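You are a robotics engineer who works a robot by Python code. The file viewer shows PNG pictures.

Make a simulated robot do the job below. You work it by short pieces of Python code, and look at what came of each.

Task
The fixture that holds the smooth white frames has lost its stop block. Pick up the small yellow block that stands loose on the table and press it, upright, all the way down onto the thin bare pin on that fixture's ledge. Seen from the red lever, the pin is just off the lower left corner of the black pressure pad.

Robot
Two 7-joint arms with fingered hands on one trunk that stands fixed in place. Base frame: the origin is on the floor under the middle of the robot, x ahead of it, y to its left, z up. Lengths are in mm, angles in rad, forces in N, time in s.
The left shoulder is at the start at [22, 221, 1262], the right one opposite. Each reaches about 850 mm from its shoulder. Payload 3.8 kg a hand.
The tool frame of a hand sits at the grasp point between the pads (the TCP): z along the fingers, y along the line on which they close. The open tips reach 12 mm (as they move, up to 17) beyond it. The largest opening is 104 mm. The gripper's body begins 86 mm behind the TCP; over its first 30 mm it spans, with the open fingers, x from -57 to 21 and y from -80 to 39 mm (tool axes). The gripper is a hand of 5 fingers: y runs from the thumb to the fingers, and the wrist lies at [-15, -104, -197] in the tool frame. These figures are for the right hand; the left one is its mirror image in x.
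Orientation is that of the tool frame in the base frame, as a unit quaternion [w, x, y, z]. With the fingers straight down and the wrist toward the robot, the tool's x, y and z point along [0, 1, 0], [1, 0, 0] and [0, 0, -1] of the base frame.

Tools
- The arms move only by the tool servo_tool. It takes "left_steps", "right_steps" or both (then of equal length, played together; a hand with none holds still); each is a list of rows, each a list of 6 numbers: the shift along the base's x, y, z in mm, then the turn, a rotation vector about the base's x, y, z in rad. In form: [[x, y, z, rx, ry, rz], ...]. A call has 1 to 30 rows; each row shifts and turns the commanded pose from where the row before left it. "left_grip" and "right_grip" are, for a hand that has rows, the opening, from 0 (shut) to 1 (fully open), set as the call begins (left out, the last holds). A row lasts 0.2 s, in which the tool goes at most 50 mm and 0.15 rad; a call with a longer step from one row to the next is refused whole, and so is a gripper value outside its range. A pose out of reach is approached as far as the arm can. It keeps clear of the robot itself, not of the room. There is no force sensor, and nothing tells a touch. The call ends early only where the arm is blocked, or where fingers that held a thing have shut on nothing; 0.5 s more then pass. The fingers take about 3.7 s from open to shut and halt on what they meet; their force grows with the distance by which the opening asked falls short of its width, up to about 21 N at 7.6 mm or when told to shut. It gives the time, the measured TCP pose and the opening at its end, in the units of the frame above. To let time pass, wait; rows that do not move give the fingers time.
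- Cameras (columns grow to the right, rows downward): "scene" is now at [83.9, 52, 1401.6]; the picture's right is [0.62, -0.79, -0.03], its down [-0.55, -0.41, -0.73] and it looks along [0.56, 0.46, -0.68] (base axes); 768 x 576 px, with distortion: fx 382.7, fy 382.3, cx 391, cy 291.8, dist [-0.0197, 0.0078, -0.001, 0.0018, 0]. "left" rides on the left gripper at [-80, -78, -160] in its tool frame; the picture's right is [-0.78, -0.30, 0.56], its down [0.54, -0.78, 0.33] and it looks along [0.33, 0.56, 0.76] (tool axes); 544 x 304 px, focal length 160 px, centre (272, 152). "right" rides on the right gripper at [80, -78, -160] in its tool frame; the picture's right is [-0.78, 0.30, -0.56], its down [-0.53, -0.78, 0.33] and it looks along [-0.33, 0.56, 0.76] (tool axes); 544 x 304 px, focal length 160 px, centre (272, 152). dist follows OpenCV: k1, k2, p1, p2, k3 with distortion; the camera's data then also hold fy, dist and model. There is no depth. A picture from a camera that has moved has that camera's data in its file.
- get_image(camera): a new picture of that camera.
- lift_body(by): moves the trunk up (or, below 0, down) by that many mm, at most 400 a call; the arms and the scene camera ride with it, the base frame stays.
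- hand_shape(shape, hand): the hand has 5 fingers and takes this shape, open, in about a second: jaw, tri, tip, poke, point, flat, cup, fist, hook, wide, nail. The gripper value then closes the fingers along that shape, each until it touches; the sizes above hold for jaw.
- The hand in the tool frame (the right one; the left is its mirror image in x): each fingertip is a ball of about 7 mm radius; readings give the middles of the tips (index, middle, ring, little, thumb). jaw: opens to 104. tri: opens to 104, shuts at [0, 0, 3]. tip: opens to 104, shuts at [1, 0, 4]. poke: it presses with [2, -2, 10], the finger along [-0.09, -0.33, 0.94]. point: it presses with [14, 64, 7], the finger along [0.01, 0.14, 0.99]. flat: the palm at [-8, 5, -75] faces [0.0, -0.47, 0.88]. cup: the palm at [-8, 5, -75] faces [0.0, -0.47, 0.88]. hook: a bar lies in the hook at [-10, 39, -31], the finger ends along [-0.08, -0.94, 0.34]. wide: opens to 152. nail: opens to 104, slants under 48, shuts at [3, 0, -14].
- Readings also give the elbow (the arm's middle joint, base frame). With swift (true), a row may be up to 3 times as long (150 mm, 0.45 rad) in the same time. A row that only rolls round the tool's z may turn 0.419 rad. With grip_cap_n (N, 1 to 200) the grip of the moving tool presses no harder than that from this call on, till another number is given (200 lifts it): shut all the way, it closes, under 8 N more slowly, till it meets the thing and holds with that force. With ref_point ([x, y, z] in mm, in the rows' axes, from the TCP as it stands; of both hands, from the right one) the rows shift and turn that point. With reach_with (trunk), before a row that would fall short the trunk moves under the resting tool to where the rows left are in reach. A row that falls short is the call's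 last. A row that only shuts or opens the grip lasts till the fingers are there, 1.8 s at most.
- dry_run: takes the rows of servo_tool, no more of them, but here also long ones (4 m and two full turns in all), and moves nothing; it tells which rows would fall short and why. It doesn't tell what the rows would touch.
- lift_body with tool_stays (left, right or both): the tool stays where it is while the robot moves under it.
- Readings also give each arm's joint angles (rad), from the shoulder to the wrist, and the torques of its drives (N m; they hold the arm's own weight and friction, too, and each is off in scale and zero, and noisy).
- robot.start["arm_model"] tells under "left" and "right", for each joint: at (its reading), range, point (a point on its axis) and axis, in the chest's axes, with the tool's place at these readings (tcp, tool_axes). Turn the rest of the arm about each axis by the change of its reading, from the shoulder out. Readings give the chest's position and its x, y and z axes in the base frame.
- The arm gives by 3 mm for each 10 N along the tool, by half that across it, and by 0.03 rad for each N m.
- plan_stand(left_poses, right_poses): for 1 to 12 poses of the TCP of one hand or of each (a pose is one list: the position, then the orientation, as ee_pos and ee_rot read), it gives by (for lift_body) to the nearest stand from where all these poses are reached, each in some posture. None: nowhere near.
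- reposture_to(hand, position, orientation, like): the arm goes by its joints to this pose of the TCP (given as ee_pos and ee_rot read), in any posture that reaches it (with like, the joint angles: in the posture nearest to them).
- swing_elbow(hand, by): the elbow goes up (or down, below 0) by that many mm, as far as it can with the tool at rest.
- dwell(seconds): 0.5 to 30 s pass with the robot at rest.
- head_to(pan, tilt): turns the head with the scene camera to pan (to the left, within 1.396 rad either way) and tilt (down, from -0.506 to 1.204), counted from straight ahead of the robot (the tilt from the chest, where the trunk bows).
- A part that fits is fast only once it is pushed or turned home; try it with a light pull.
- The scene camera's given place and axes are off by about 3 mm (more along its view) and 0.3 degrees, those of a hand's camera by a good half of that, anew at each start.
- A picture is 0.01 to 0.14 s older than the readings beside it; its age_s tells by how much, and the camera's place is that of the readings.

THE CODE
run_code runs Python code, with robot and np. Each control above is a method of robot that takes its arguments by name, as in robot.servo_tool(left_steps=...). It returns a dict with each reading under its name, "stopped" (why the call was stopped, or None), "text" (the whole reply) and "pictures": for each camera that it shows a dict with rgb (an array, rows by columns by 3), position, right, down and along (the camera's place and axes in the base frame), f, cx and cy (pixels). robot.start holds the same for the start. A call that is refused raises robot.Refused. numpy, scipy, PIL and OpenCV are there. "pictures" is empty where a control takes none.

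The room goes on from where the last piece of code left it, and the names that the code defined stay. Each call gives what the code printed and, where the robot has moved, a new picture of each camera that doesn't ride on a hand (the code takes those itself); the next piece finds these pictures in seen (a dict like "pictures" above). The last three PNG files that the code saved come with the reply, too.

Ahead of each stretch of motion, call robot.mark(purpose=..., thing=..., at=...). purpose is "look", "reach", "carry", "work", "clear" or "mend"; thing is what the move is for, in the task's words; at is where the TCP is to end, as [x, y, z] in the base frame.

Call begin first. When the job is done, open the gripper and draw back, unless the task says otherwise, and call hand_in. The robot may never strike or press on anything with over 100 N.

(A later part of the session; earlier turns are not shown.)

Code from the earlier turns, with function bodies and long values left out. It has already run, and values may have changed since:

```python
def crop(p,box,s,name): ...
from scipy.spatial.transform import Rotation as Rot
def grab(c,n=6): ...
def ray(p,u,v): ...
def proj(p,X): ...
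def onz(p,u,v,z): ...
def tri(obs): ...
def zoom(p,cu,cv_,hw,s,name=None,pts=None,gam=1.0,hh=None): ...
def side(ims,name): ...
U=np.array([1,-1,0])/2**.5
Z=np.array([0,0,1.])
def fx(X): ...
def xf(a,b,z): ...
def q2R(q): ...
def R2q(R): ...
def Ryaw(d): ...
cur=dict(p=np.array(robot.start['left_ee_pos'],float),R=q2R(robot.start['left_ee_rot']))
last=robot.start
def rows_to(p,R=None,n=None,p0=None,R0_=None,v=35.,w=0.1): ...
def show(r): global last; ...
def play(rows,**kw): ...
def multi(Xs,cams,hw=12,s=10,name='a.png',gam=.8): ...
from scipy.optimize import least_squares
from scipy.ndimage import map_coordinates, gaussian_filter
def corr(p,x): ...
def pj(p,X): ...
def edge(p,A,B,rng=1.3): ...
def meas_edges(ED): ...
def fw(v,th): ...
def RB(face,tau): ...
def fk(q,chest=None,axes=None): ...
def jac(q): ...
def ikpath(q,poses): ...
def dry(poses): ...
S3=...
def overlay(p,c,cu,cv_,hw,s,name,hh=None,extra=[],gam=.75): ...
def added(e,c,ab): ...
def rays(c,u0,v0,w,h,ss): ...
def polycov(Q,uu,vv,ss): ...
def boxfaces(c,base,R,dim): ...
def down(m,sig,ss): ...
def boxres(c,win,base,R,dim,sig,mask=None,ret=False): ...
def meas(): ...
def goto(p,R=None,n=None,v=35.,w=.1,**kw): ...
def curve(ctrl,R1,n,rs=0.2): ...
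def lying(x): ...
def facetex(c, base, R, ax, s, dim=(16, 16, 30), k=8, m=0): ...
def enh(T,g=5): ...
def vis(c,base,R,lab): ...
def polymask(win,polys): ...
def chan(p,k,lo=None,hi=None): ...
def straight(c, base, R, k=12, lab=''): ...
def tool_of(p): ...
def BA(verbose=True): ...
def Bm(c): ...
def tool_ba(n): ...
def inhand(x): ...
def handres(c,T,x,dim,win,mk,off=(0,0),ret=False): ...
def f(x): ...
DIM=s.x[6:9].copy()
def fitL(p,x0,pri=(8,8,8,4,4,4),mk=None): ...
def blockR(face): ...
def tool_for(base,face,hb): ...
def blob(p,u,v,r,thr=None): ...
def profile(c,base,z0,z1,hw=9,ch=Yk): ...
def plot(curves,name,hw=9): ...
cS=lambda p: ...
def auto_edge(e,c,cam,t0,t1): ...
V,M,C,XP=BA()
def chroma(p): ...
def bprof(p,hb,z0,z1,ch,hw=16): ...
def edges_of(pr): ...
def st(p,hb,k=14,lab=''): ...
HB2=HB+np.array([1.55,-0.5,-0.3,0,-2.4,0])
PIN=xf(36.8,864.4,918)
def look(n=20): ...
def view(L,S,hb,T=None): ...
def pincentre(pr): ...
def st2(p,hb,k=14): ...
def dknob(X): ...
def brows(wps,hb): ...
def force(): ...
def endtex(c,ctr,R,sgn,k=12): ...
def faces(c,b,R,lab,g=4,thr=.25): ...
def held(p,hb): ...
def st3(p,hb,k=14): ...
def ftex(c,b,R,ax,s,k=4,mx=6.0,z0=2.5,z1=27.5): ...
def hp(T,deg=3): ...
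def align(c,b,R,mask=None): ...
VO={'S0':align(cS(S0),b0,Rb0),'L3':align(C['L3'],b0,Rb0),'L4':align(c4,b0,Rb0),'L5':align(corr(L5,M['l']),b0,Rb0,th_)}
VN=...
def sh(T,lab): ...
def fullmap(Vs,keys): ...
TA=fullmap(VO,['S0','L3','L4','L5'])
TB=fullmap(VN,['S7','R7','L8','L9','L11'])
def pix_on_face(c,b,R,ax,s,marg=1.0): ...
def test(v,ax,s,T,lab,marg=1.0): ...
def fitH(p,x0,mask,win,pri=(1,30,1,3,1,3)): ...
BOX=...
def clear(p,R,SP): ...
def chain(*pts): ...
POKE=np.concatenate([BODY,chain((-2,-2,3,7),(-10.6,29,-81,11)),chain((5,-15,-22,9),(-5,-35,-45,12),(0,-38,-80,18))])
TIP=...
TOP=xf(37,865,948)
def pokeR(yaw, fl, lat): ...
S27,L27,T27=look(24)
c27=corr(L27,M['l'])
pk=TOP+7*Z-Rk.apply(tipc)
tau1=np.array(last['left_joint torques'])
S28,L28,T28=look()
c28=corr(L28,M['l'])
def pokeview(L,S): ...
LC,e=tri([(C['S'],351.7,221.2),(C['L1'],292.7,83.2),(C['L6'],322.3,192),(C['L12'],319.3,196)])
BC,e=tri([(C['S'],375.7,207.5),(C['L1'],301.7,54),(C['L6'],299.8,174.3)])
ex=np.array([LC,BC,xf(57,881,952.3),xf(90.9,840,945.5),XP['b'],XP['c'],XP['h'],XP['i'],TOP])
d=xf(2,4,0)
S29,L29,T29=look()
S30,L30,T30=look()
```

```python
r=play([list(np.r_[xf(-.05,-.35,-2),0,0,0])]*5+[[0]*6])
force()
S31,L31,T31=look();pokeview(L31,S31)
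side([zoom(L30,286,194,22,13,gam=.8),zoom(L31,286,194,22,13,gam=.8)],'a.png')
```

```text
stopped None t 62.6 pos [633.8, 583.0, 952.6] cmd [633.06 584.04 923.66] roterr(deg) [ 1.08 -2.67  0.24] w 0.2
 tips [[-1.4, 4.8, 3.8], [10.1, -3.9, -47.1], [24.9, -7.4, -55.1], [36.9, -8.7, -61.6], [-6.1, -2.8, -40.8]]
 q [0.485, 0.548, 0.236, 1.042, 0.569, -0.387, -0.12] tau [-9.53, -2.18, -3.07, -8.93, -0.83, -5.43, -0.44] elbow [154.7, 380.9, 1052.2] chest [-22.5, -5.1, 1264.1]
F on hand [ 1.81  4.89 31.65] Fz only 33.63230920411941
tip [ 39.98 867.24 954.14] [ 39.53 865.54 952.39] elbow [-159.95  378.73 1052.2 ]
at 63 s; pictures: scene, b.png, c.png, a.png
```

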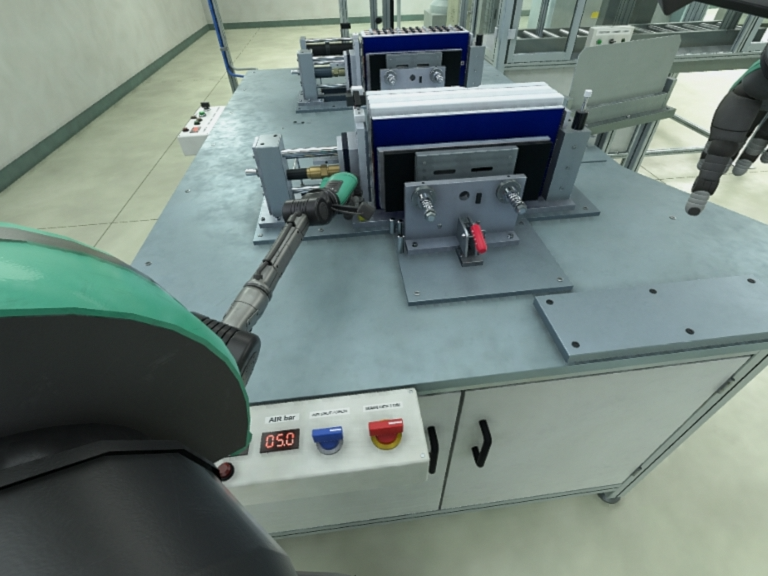

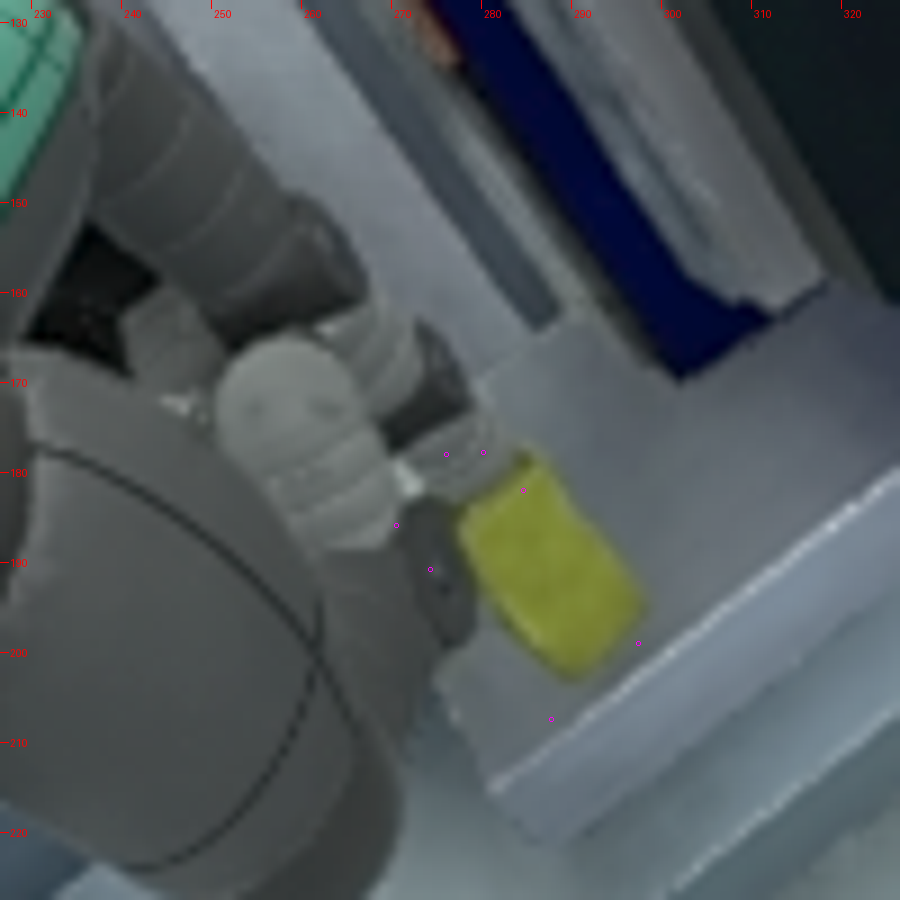

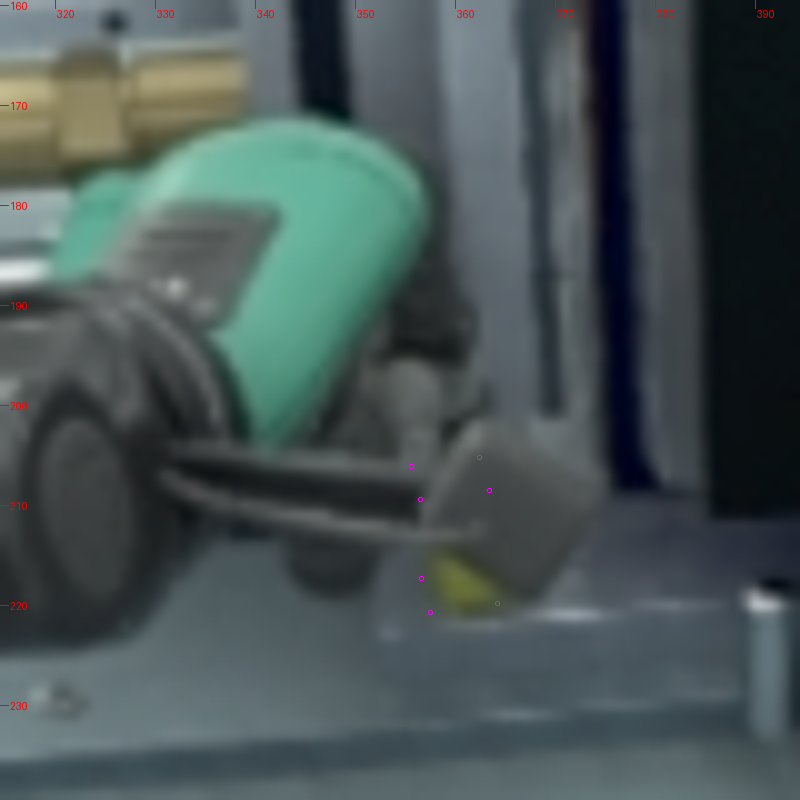

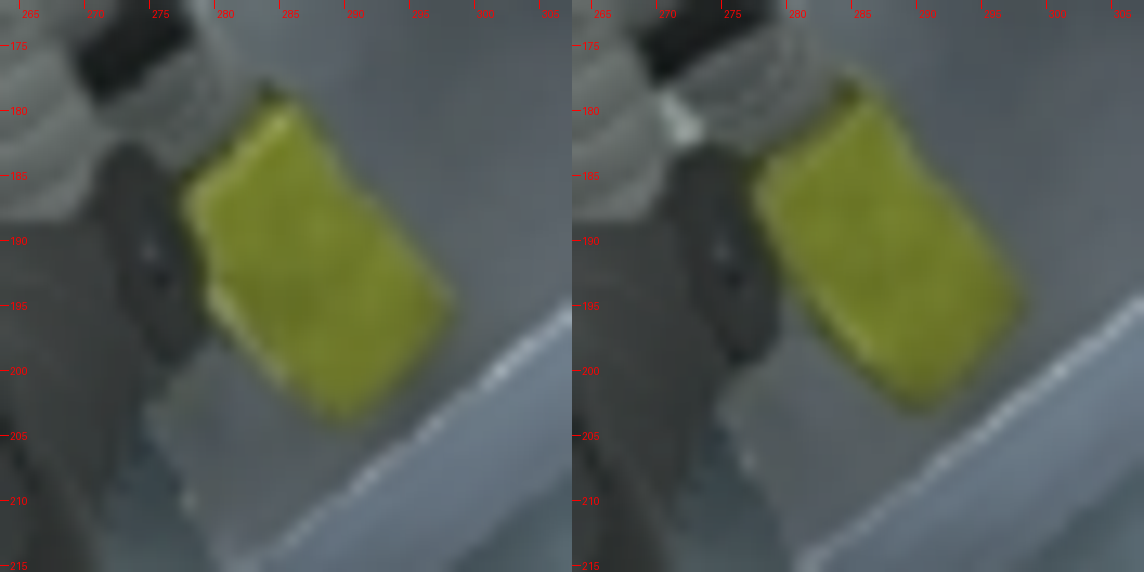

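```python
Rs=RB(40,54);ps=xf(-5,805,978)
first=[list(np.r_[xf(.15,1.2,z),0,0,0]) for z in (8,10,10)]+[list(np.r_[xf(0,-1,9),0,0,0]),list(np.r_[xf(0,-9,7),0,0,0]),list(np.r_[xf(-1,-15,3),0,0,0])]
p0=cur['p']+np.sum(first,0)[:3]
rows=first+rows_to(ps,Rs,p0=p0,w=.14)
BOX.append((27,47,855,875,918,947))
p,R=cur['p'],cur['R'];cl=[]
for x in rows:
    p=p+x[:3];R=Rot.from_rotvec(x[3:])*R;cl.append(clear(p,R,POKE)[0])
BOX.pop();print(cl)
t=robot.dry_run(left_steps=[[float(a) for a in x] for x in rows])['text'];print(t)
if t.startswith('every row') and min(cl[3:])>4:
    robot.mark(purpose='reach',thing='small yellow block, to check the fit',at=[637,582,943])
    r=play(rows)
    r=robot.hand_shape(shape='tip',hand='left');show(r)
    S32,L32,T32=look(40);c32=corr(L32,M['l']);crop(L32,(0,0,544,304),2,'a.png')
    u,v=pj(c32,PIN+15*Z);zoom(L32,u,v,30,14,'b.png',pts=np.concatenate(boxfaces(c32,PIN,blockR(50),DIM)),gam=.7)
```

```text
[-7.0, -7.0, -5.8, 3.2, 10.3, 19.2, 20.2, 21.6, 23.4, 25.6, 28.3, 31.6, 35.4, 39.3, 43.3, 47.2, 50.0, 52.3, 54.2, 55.6]
every row is in reach
left fingertips at the last pose, as now bent (base frame): [[571.0, 570.0, 975.0], [538.0, 554.0, 1013.0], [539.0, 559.0, 1031.0], [539.0, 561.0, 1045.0], [536.0, 551.0, 997.0]]
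at 63 s; pictures: scene
```

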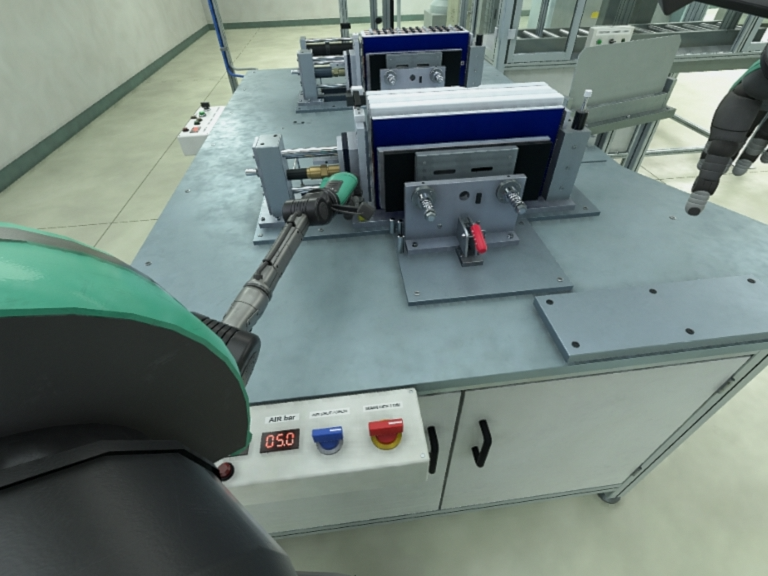

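```python
robot.mark(purpose='reach',thing='small yellow block, to check the fit',at=[637,582,943])
r=play(rows)
r=robot.hand_shape(shape='tip',hand='left');show(r)
S32,L32,T32=look(40);c32=corr(L32,M['l']);crop(L32,(0,0,544,304),2,'a.png')
u,v=pj(c32,PIN+15*Z);zoom(L32,u,v,30,14,'b.png',pts=np.concatenate(boxfaces(c32,PIN,blockR(50),DIM)),gam=.7)
zoom(S32,360,210,25,14,'c.png',gam=.8)
```

```text
stopped None t 67.1 pos [566.1, 572.5, 978.4] cmd [565.69 572.76 978.  ] roterr(deg) [ 0.16 -0.11 -0.05] w 0.2
 tips [[-2.1, 1.0, 3.4], [10.1, -3.9, -47.1], [24.9, -7.4, -55.1], [36.9, -8.7, -61.6], [-6.1, -2.8, -40.8]]
 q [0.134, 1.155, -0.11, 1.384, 1.541, -0.438, -1.59] tau [9.09, 11.97, 7.67, 2.52, 0.35, 0.9, 0.08] elbow [59.0, 485.8, 1146.9] chest [-18.5, 0.5, 1263.1]
stopped None t 68.0 pos [566.2, 572.4, 978.3] cmd [565.69 572.76 978.  ] roterr(deg) [ 0.1  -0.24 -0.12] w 97.1
 tips [[0.6, 57.3, 2.8], [10.1, -3.9, -47.1], [24.9, -7.4, -55.1], [37.0, -7.9, -61.5], [-0.3, -57.1, 1.8]]
 q [0.134, 1.155, -0.11, 1.384, 1.543, -0.44, -1.59] tau [8.96, 11.95, 6.91, 2.67, 0.37, 0.84, 0.05] elbow [59.0, 485.8, 1146.9] chest [-18.4, 0.5, 1263.1]
at 68 s; pictures: scene, a.png, b.png, c.png
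```

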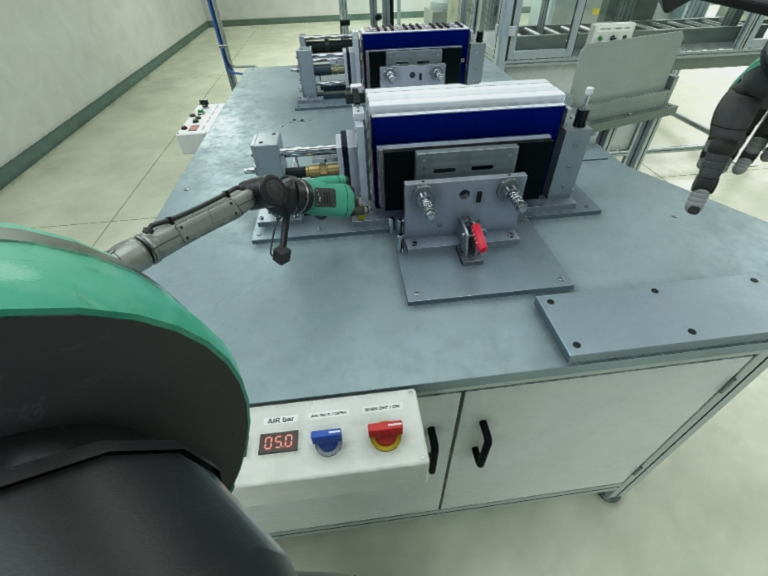

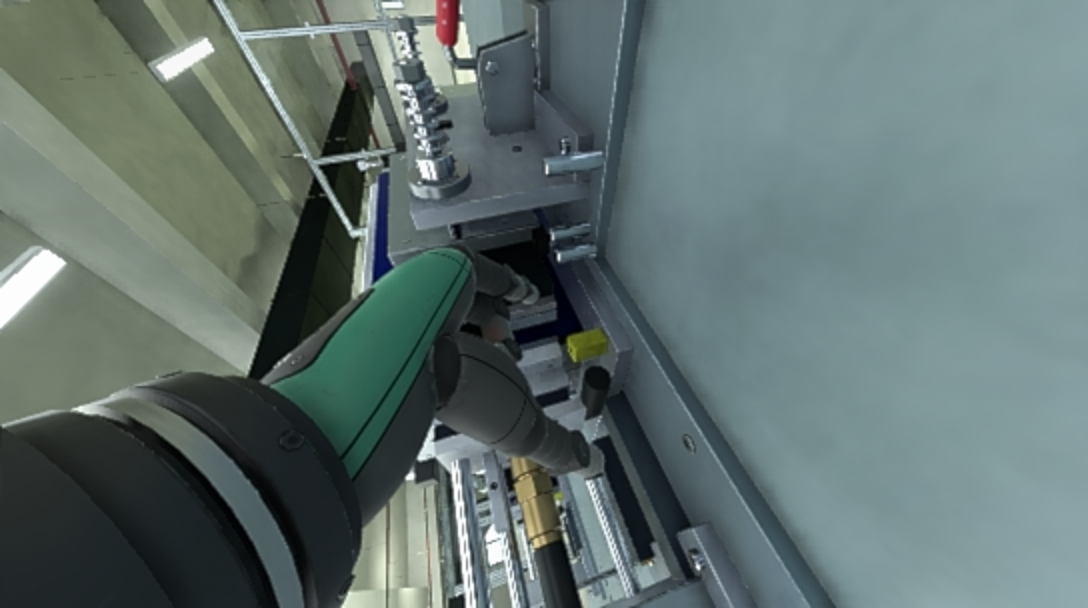

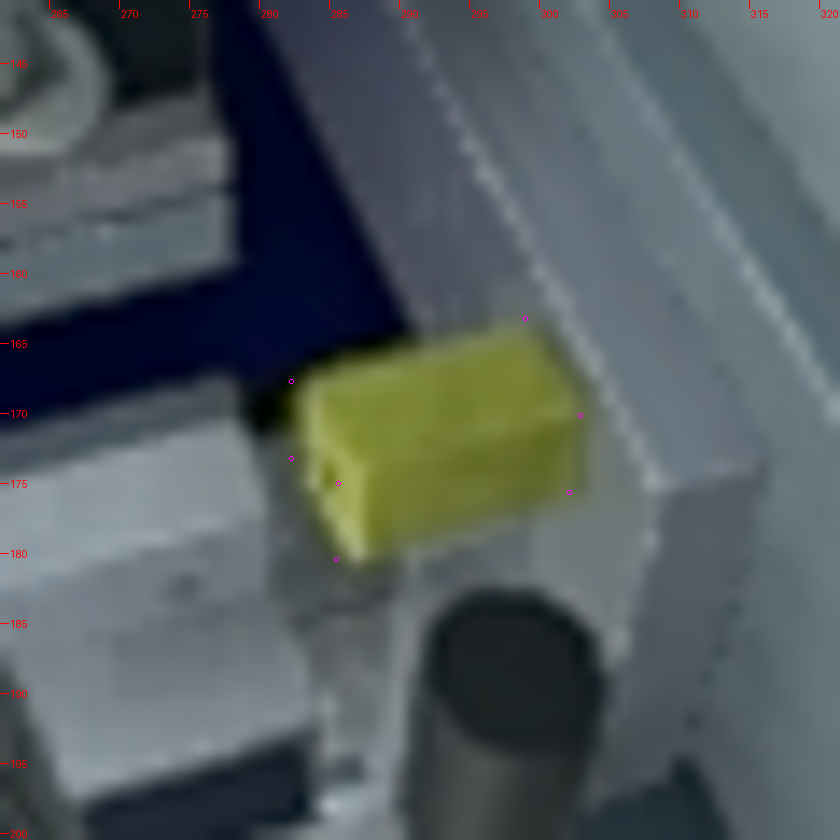

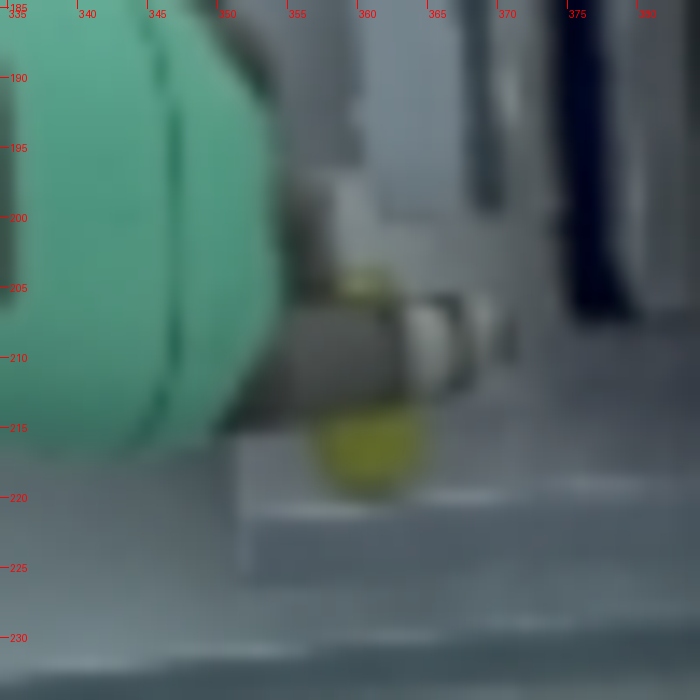

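```python
def align2(c,b,face,mask=None):
    Q=np.concatenate(boxfaces(c,b,blockR(face),DIM));u0,v0=(Q.min(0)-2).astype(int);w,h=(Q.max(0)+4).astype(int)-[u0,v0];win=(u0,v0,w,h)
    mk=None if mask is None else polymask(win,mask)
    g=lambda x:(b+x[0]*c['right']+x[1]*c['down'],blockR(face+x[2]))
    def f(x):
        r=boxres(c,win,*g(x),[15.8,15.6,30],(.5,1.),mk);n=len(r)//2;return np.r_[r[:n]*.1,r[n:]]
    s=least_squares(f,np.zeros(3)+.01,jac='3-point');print(s.x);return (c,)+g(s.x)
VN['L32']=align2(c32,PIN,54)
test(VN['L32'],0,-1,TA,'L32 left = old front',.9);test(VN['L32'],1,-1,TB,'control front',.9)
side([sh(TA,'old front'),sh(hp(ftex(*VN['L32'],0,-1)),'L32 left'),sh(TB,'new front'),sh(hp(ftex(*VN['L32'],1,-1)),'L32 front')]+[sh(hp(ftex(*VO[k],0,-1,mx=4))[::-1,::-1],k+' oleft flip') for k in ('L3','L4')]+[straight(*VN['L32'],9)],'a.png')
```

```text
[ 1.17  0.08 -4.34]
L32 left = old front 56 same way / flipped [np.float64(0.68), np.float64(0.44)] sd 3.5
control front 94 same way / flipped [np.float64(0.66), np.float64(0.26)] sd 3.5
at 68 s; pictures: a.png
```

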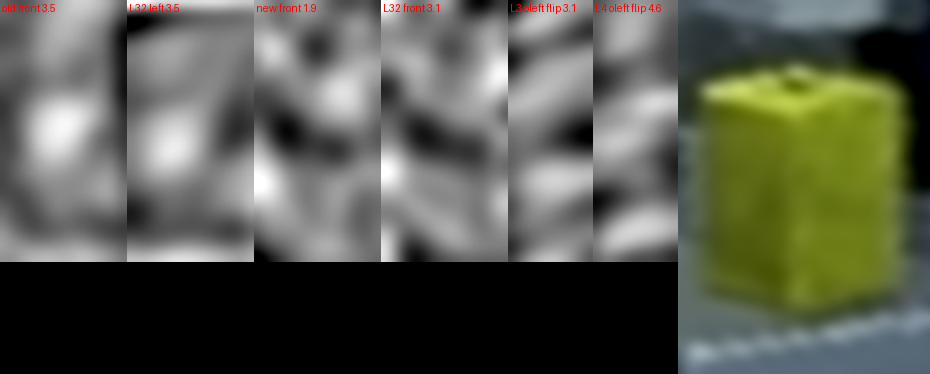

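```python
Rt_=RB(53,57);pt=xf(37.0,865.3,943.3)-Rt_.apply([0,-.8,3.5]);print(pt,fx(pt))
f53=blockR(53)[:,1]
def curve2(ctrl,R1,n,re=.7):
    p0,Ra=cur['p'],cur['R'];t=np.linspace(0,1,400);Pp=np.array([p0]+ctrl)[:,None,:]*np.ones((1,400,1))
    while len(Pp)>1: Pp=Pp[:-1]*(1-t)[None,:,None]+Pp[1:]*t[None,:,None]
    Pp=Pp[0];L=np.r_[0,np.cumsum(np.linalg.norm(np.diff(Pp,axis=0),axis=1))];L/=L[-1]
    k=np.linspace(0,1,n+1);s=.3*k+.7*(3*k**2-2*k**3);Q=np.stack([np.interp(s,L,Pp[:,i]) for i in range(3)],1);rv=(R1*Ra.inv()).as_rotvec()
    return [[float(x) for x in np.r_[d,rv*b]] for d,b in zip(np.diff(Q,axis=0),np.diff(np.clip(s/re,0,1)))]
pre=pt-22*f53+9*Z
rows=curve2([pre-14*f53+5*Z,pre],Rt_,15,re=1)
p,R=cur['p'],cur['R'];cl=[]
for i,x in enumerate(rows):
    p=p+x[:3];R=Rot.from_rotvec(x[3:])*R;wd=max(21,104-28*.2*i);SP=np.concatenate([TIP,chain((0,wd/2+7,3,8),(-4,29+wd*.22,-33,9)),[(0,-wd/2-7,3,8)]]);cl.append(clear(p,R,SP)[0])
print(cl)
if min(cl)>5:
    r=play(rows,left_grip=0.21)
    if r['left_grip_width']<26:
        r=play(rows_to(pt,Rt_,n=5))
    S33,L33,T33=look(16);c33=corr(L33,M['l']);T=tool_of(L33)
    zoom(L33,285,185,28,16,'b.png',pts=np.concatenate(boxfaces(c33,PIN,blockR(50),DIM)+[pj(c33,T[0]+T[1].apply(last['left_fingertips']))]),gam=.7)
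```

```text
[636.89 582.87 945.21] [ 38.2  862.5  945.21]
[39.0, 38.6, 37.6, 35.8, 33.1, 29.3, 25.3, 21.2, 17.3, 13.5, 10.3, 7.8, 6.8, 7.6, 8.9]
stopped None t 71.5 pos [624.2, 564.2, 953.8] cmd [623.65 565.3  954.21] roterr(deg) [-0.11  0.04 -0.35] w 21.2
 tips [[0.3, 17.9, 4.4], [10.1, -3.9, -47.1], [24.9, -7.4, -55.1], [36.6, -7.2, -62.0], [-0.9, -19.9, 2.9]]
 q [0.443, 0.869, -0.237, 1.213, 0.756, -0.449, -1.051] tau [11.76, 9.23, 6.0, 4.47, 0.1, 1.11, 0.09] elbow [124.5, 440.8, 1094.9] chest [-18.4, 0.4, 1263.1]
stopped None t 73.1 pos [637.7, 581.6, 945.9] cmd [636.89 582.87 945.21] roterr(deg) [-0.11  0.04 -0.35] w 19.6
 tips [[0.3, 17.9, 4.4], [10.1, -3.9, -47.1], [24.9, -7.4, -55.1], [36.6, -7.2, -62.0], [-1.1, -16.9, 3.1]]
 q [0.55, 0.857, -0.319, 1.061, 0.904, -0.396, -1.204] tau [12.66, 10.52, 5.85, 2.8, -0.13, 0.97, -0.06] elbow [142.9, 435.6, 1103.2] chest [-17.4, 0.4, 1263.2]
at 73 s; pictures: scene, b.png
```

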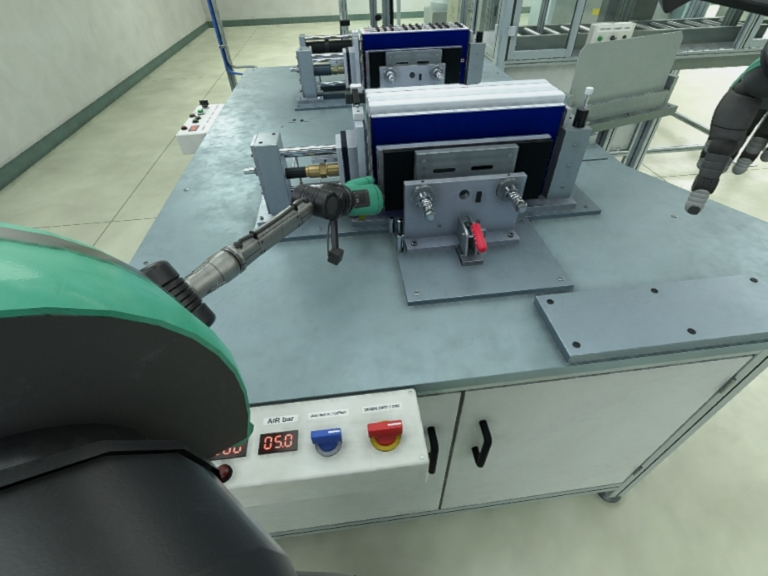

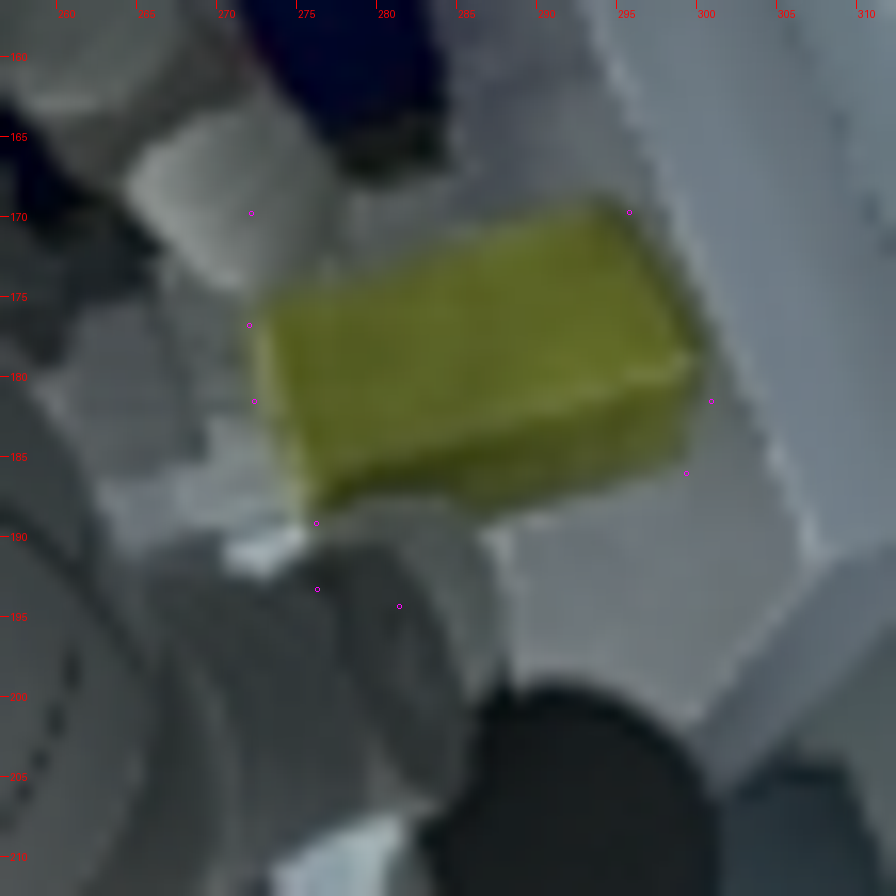

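```python
robot.mark(purpose='work',thing='small yellow block: light pull to check the fit',at=[637,583,949])
r=play([[.4,-.2,0,0,0,0]]+[[0]*6]*3,left_grip=0.0,grip_cap_n=2)
L34=grab('left',10);tau0=np.array(last['left_joint torques'])
if r['left_grip_width']<17.5:
    r=play([[0,0,1,0,0,0]]*4);force()
S35,L35,T35=look(16)
side([st3(L33,HB2),st3(L34,HB2),st3(L35,HB2)],'c.png')
```

```text
stopped None t 74.4 pos [637.2, 582.7, 945.1] cmd [637.29 582.67 945.21] roterr(deg) [-0.11  0.04 -0.35] w 11.8
 tips [[0.3, 13.6, 4.6], [8.9, -3.4, -50.9], [25.1, -6.7, -57.6], [36.2, -7.4, -64.0], [-0.2, -14.8, 3.4]]
 q [0.552, 0.857, -0.321, 1.058, 0.909, -0.394, -1.21] tau [12.32, 9.34, 5.43, 4.36, 0.14, 1.04, 0.14] elbow [142.9, 435.6, 1103.2] chest [-17.3, 0.8, 1263.2]
stopped None t 75.4 pos [636.3, 582.3, 947.7] cmd [637.29 582.67 949.21] roterr(deg) [-0.11  0.04 -0.35] w 11.8
 tips [[0.3, 13.6, 4.6], [8.9, -3.4, -50.9], [25.1, -6.7, -57.6], [36.2, -7.4, -64.0], [-0.2, -14.8, 3.4]]
 q [0.548, 0.862, -0.316, 1.072, 0.901, -0.403, -1.197] tau [11.97, 9.46, 5.57, 4.5, 0.08, 1.08, 0.16] elbow [144.2, 438.0, 1104.8] chest [-18.0, 0.5, 1262.7]
F on hand [ 0.32  0.45 -0.32] Fz only -0.0695550708485141
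at 75 s; pictures: scene, c.png
```

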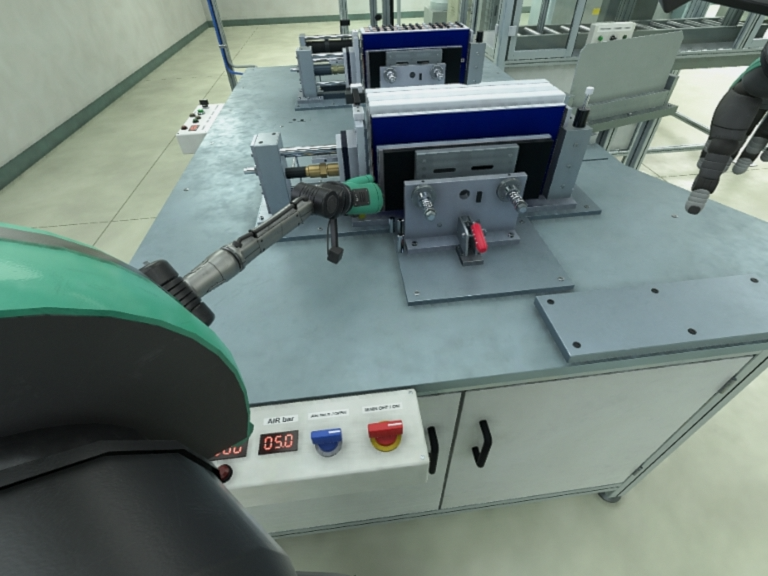

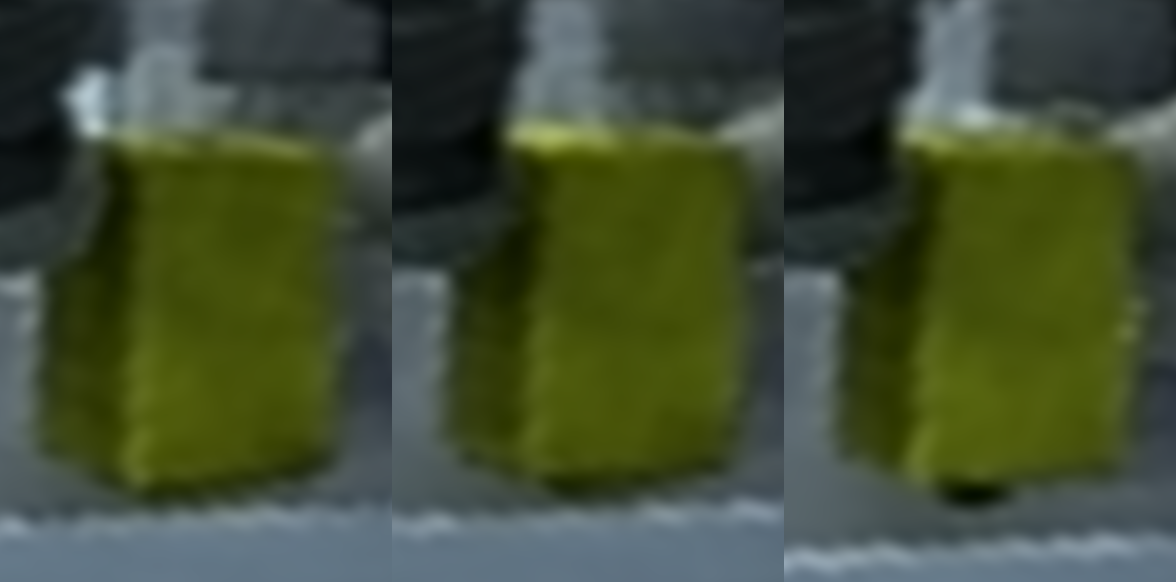

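```python
VN['L33']=align(c33,PIN,blockR(53),[[(262,189.5),(275,189.5),(279,187),(285,187),(289,191),(290,200),(262,200)]])
def face_data(v,ax,s,marg,excl=None):
    xz,y=pix_on_face(*v,ax,s,marg);m=(xz[:,0,1]>2.5)&(xz[:,0,1]<27.5)
    if excl: m&=~excl(xz[:,0,0],xz[:,0,1])
    return xz[m],y[m]
def samp(T,xz,fl,dx=0,dz=0):
    X_,Z_=(xz[...,0]+dx)*fl,15+(xz[...,1]+dz-15)*fl;return map_coordinates(T,[(27.5-Z_)*4,(X_+6)*4],order=1,mode='nearest').mean(1)
def test2(v,ax,s,T,lab,marg=1.0,excl=None):
    xz,y=face_data(v,ax,s,marg,excl);x,z=xz[:,0,0]/8,xz[:,0,1]/15-1
    A=np.stack([x*0+1,x,z,z*z]+([x*x,z**3,x*z] if len(y)>30 else []),1);pr=lambda t:t-A@np.linalg.lstsq(A,t,rcond=None)[0]
    D=((xz[:,None,0,0]-xz[None,:,0,0])/2.2)**2+((xz[:,None,0,1]-xz[None,:,0,1])/1.5)**2;K=np.exp(-D/2);K/=K.sum(1,keepdims=True);o=[]
    for fl in (1,-1):
        cs_={(dx,dz):np.corrcoef(K@pr(samp(T,xz,fl,dx,dz)),K@pr(y))[0,1] for dx in (-1.5,0,1.5) for dz in (-1.4,-.7,0,.7,1.4)};k=max(cs_,key=cs_.get);o.append((round(float(cs_[0,0]),2),round(float(cs_[k]),2),k))
    print(lab,len(y),'same',o[0],'flipped',o[1])
test2(VN['L32'],0,-1,TA,'L32 left~old front',.9);test2(VN['L9'],0,-1,TA,'L9 left~old front');test2(VN['L33'],0,-1,TA,'L33 left~old front',1,lambda x,z:(z>16)&(x<3))
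test2(VO['L1'],0,1,TB,'L1 old right~new front',.8);test2(VO['L4'],0,-1,TB,'L4 old left~new front');test2(VO['L3'],0,-1,TB,'L3 old left~new front',.7)
test2(VN['L32'],1,-1,TB,'control',.9)
def sh2(T,lab):
    im=sh(T,lab);return im.resize((im.width*3//2,im.height*3//2))
def hp2(T): 
    T=hp(T);return T-T.mean(0)
side([sh2(hp2(TA),'old front'),sh2(hp2(ftex(*VN['L32'],0,-1,z0=1.5,z1=26.5)),'L32 left'),sh2(hp2(TA)[::-1,::-1],'old flipped'),sh2(gaussian_filter(hp2(ftex(*VN['L9'],0,-1)),5),'L9 left'),sh2(gaussian_filter(hp2(ftex(*VO['L4'],0,-1)),5),'L4 old left'),sh2(hp2(TB)[::-1,::-1],'new front flipped')],'a.png')
```

```text
L32 left~old front 53 same (0.69, 0.74, (1.5, 0.7)) flipped (0.32, 0.63, (1.5, 1.4))
L9 left~old front 58 same (0.27, 0.52, (1.5, 1.4)) flipped (-0.23, 0.17, (1.5, 1.4))
L33 left~old front 38 same (0.93, 0.93, (0, 0)) flipped (0.73, 0.75, (-1.5, 0.7))
L1 old right~new front 24 same (0.34, 0.63, (0, 1.4)) flipped (-0.19, 0.39, (1.5, 1.4))
L4 old left~new front 63 same (-0.29, -0.03, (-1.5, -1.4)) flipped (-0.28, 0.06, (-1.5, -1.4))
L3 old left~new front 28 same (0.38, 0.57, (0, -1.4)) flipped (0.37, 0.67, (-1.5, 0.7))
control 88 same (0.92, 0.93, (-1.5, 0)) flipped (0.52, 0.81, (1.5, 1.4))
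at 75 s; pictures: a.png
```

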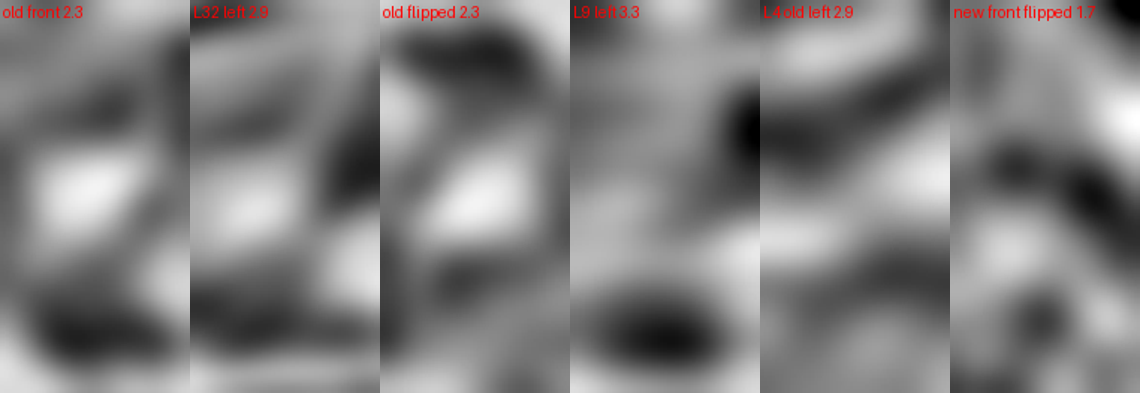

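```python
robot.mark(purpose='work',thing='small yellow block onto the thin bare pin',at=[637,583,944])
HB5=HB2+np.array([.6,0,-3,0,0,0])
bt,Rt=inhand(HB5);foot=cur['p']+cur['R'].apply(bt)
Rn=Rot.from_euler('z',-2,degrees=True)*cur['R']
pn=foot+xf(-.6,0,-4)-Rn.apply(bt)
r=play(rows_to(pn,Rn,n=3)+[[0,0,-1.5,0,0,0]]*3,left_grip=0.0,grip_cap_n=6);force()
S36,L36,T36=look(12)
side([st3(L33,HB2),st3(L35,HB2),st3(L36,HB2)],'c.png')
```

```text
stopped None t 76.9 pos [638.4, 583.2, 943.2] cmd [636.78 583.16 940.71] roterr(deg) [ 0.04 -0.03  0.09] w 12.9
 tips [[0.1, 12.6, 3.6], [8.4, -2.3, -59.5], [25.2, -5.0, -64.9], [35.8, -6.1, -70.4], [0.5, -14.0, 2.5]]
 q [0.562, 0.874, -0.353, 1.037, 1.033, -0.372, -1.316] tau [8.95, 7.51, 4.0, 3.31, 0.25, 0.25, 0.28] elbow [145.5, 439.6, 1109.5] chest [-18.6, 0.4, 1263.7]
F on hand [-0.36  0.3   4.48] Fz only 4.571256821289378
at 77 s; pictures: scene, c.png
```

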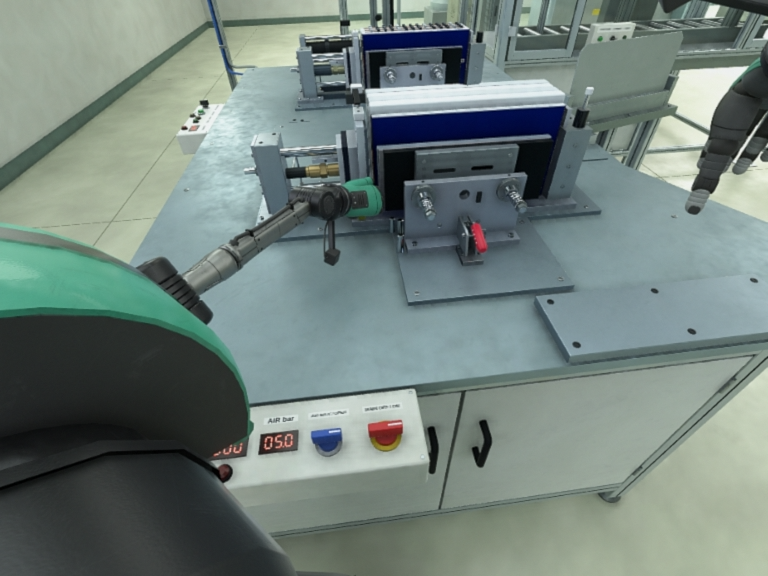

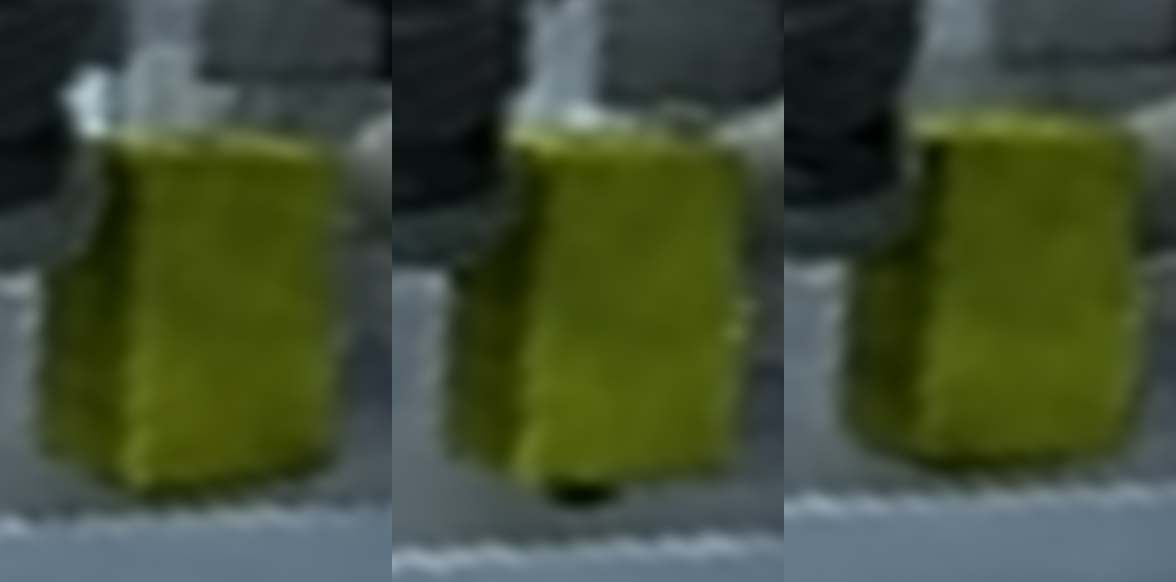

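```python
end=xf(-55,735,1010)
robot.mark(purpose='clear',thing='small yellow block',at=[float(a) for a in end])
r=play([[0,0,1,0,0,0],[0,0,1,0,0,0],[0,0,1,0,0,0]],left_grip=0.2)
f51=blockR(51)[:,1]
first=[list(np.r_[-d*f51+h*Z-l*U,0,0,0]) for d,h,l in ((4,1.5,.3),(8,3,.3),(13,5,0),(16,7,2))]
if r['left_grip_width']>17:
    r=play(first)
    r=play(rows_to(end,n=7),left_grip=1.0,grip_cap_n=200)
S37,L37,T37=look(20);c37=corr(L37,M['l'])
u,v=pj(c37,PIN+15*Z)
side([zoom(L37,u,v,22,13,gam=.8,pts=np.concatenate(boxfaces(c37,PIN+xf(0,1.2,-.7),blockR(50),DIM))),zoom(S37,361,210,22,13,gam=.8,pts=np.concatenate(boxfaces(cS(S37),PIN+xf(0,1.2,-.7),blockR(50),DIM)))],'a.png')
side([zoom(S3,420,190,130,2,hh=125),zoom(S37,420,190,130,2,hh=125)],'b.png')
```

```text
stopped None t 78.0 pos [638.4, 582.7, 943.6] cmd [636.78 583.16 943.71] roterr(deg) [-0.14  0.23 -0.09] w 21.0
 tips [[0.5, 16.9, 4.3], [8.4, -2.3, -59.5], [25.2, -5.0, -64.9], [37.6, -6.2, -70.1], [0.7, -16.3, 1.6]]
 q [0.56, 0.874, -0.353, 1.044, 1.026, -0.379, -1.307] tau [11.43, 10.09, 5.31, 3.72, 0.18, 0.66, 0.12] elbow [145.5, 439.6, 1109.5] chest [-16.9, -0.7, 1262.8]
stopped None t 79.3 pos [607.4, 553.1, 960.5] cmd [609.14 553.14 960.21] roterr(deg) [-0.11  0.07 -0.21] w 19.7
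 tips [[0.5, 16.9, 4.3], [8.6, -3.4, -52.8], [24.6, -6.6, -58.2], [36.1, -9.5, -64.3], [0.4, -18.9, 3.2]]
 q [0.337, 0.927, -0.202, 1.34, 0.754, -0.457, -0.99] tau [10.39, 10.61, 6.81, 4.34, -0.04, 0.99, 0.14] elbow [101.5, 448.9, 1101.1] chest [-18.5, 0.5, 1263.7]
stopped None t 81.2 pos [481.4, 560.2, 1009.7] cmd [ 480.83  558.61 1010.  ] roterr(deg) [-0.07  0.09 -0.07] w 98.6
 tips [[-0.3, 57.2, 2.3], [8.6, -4.4, -46.6], [24.7, -7.4, -55.9], [35.8, -8.7, -62.8], [-0.5, -59.0, 1.9]]
 q [-0.515, 1.047, 0.51, 1.862, 0.798, -0.504, -0.836] tau [5.21, 10.03, 7.48, 2.79, -0.16, 0.97, 0.13] elbow [-22.5, 482.6, 1133.0] chest [-18.3, 0.5, 1263.7]
at 81 s; pictures: scene, a.png, b.png
```

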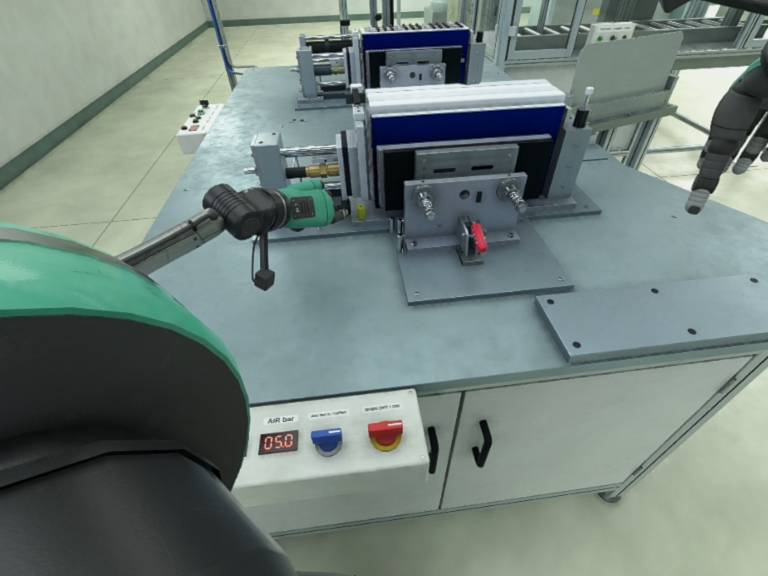

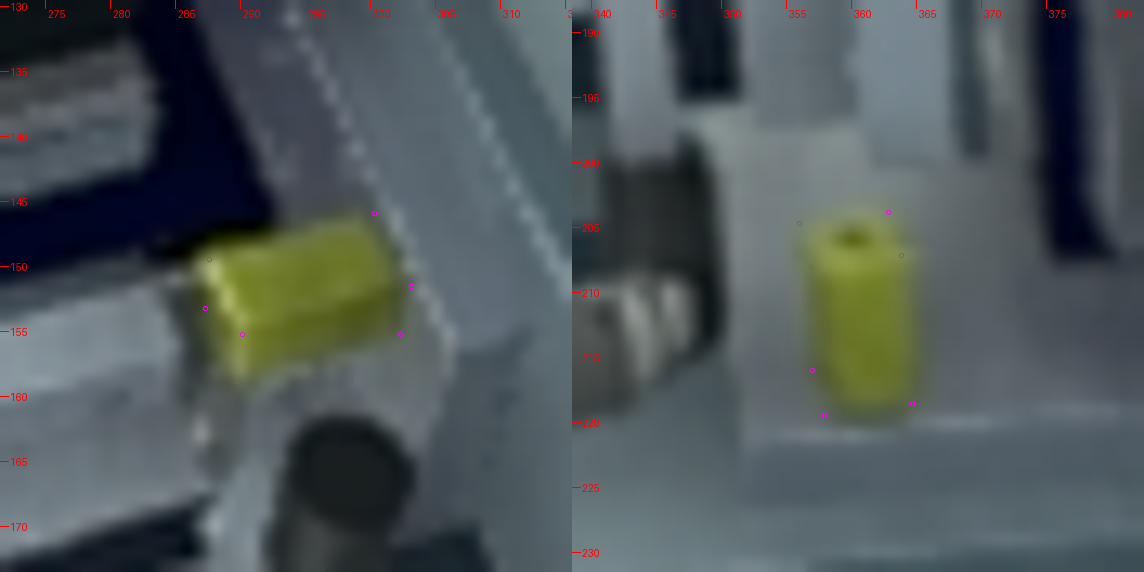

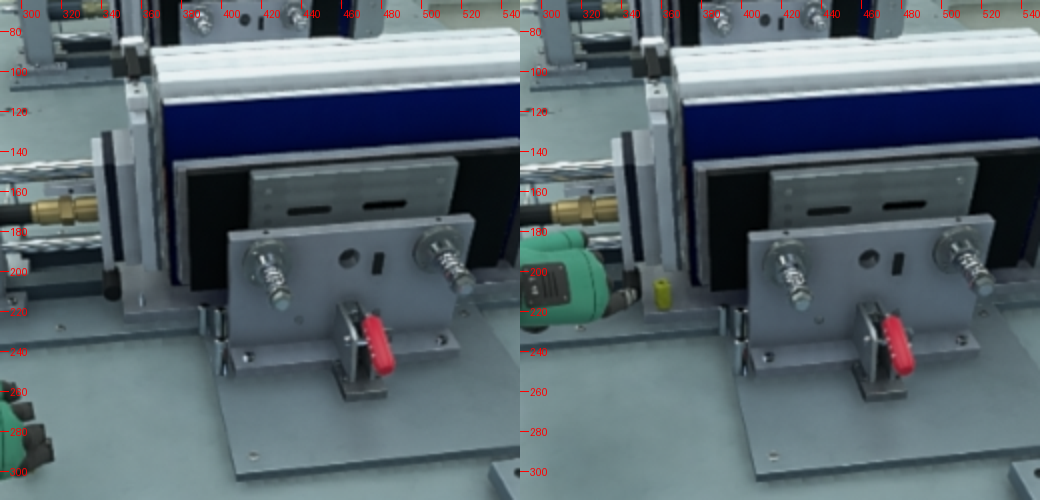

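```python
def foot_gap(c,b,face):
    v=align2(c,b,face);Q=pj(c,v[1]+v[2]@np.array([-7.9,-7.8,0]))
    # ridge of the ledge's front edge
    A,B=pj(c,LC+6*U),pj(c,LC+45*U);t=(B-A)/np.linalg.norm(B-A);n=np.array([-t[1],t[0]]);o=np.arange(-1.6,1.6,.05)
    P_=A+np.linspace(0,1,80)[:,None,None]*(B-A)+o[None,:,None]*n
    y=map_coordinates(c['f32'][...,2],[P_[...,1],P_[...,0]],order=3).mean(0);k=o[np.argmax(y)]
    m=pj(c,xf(37,866,917)+v[2]@np.array([-7.9,-7.8,0]));per=(pj(c,xf(37,866,918))-pj(c,xf(37,866,917)))@n
    return ((Q-m)@n-k)/per
print('foot over model, mm: after the hard press',foot_gap(c32,PIN,50),'now',foot_gap(c37,PIN,50))
side([zoom(S32,361,212,14,18,gam=.8),zoom(S37,361,212,14,18,gam=.8)],'a.png')
```

```text
[ 1.17  0.09 -0.01]
[-0.89 -0.06  3.27]
foot over model, mm: after the hard press 0.7244542273360145 now 0.9046219651676353
at 81 s; pictures: a.png
```

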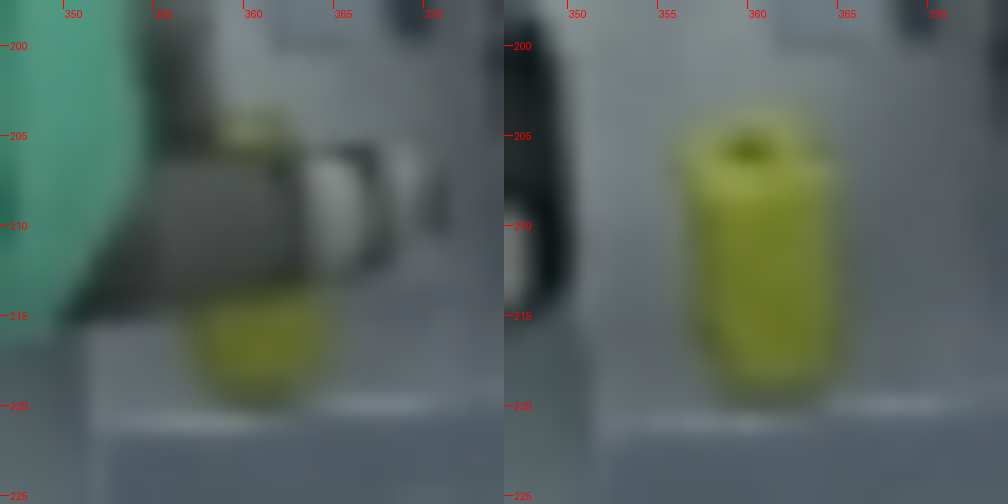

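Request:
hand_in()

```text
Handed in.
```

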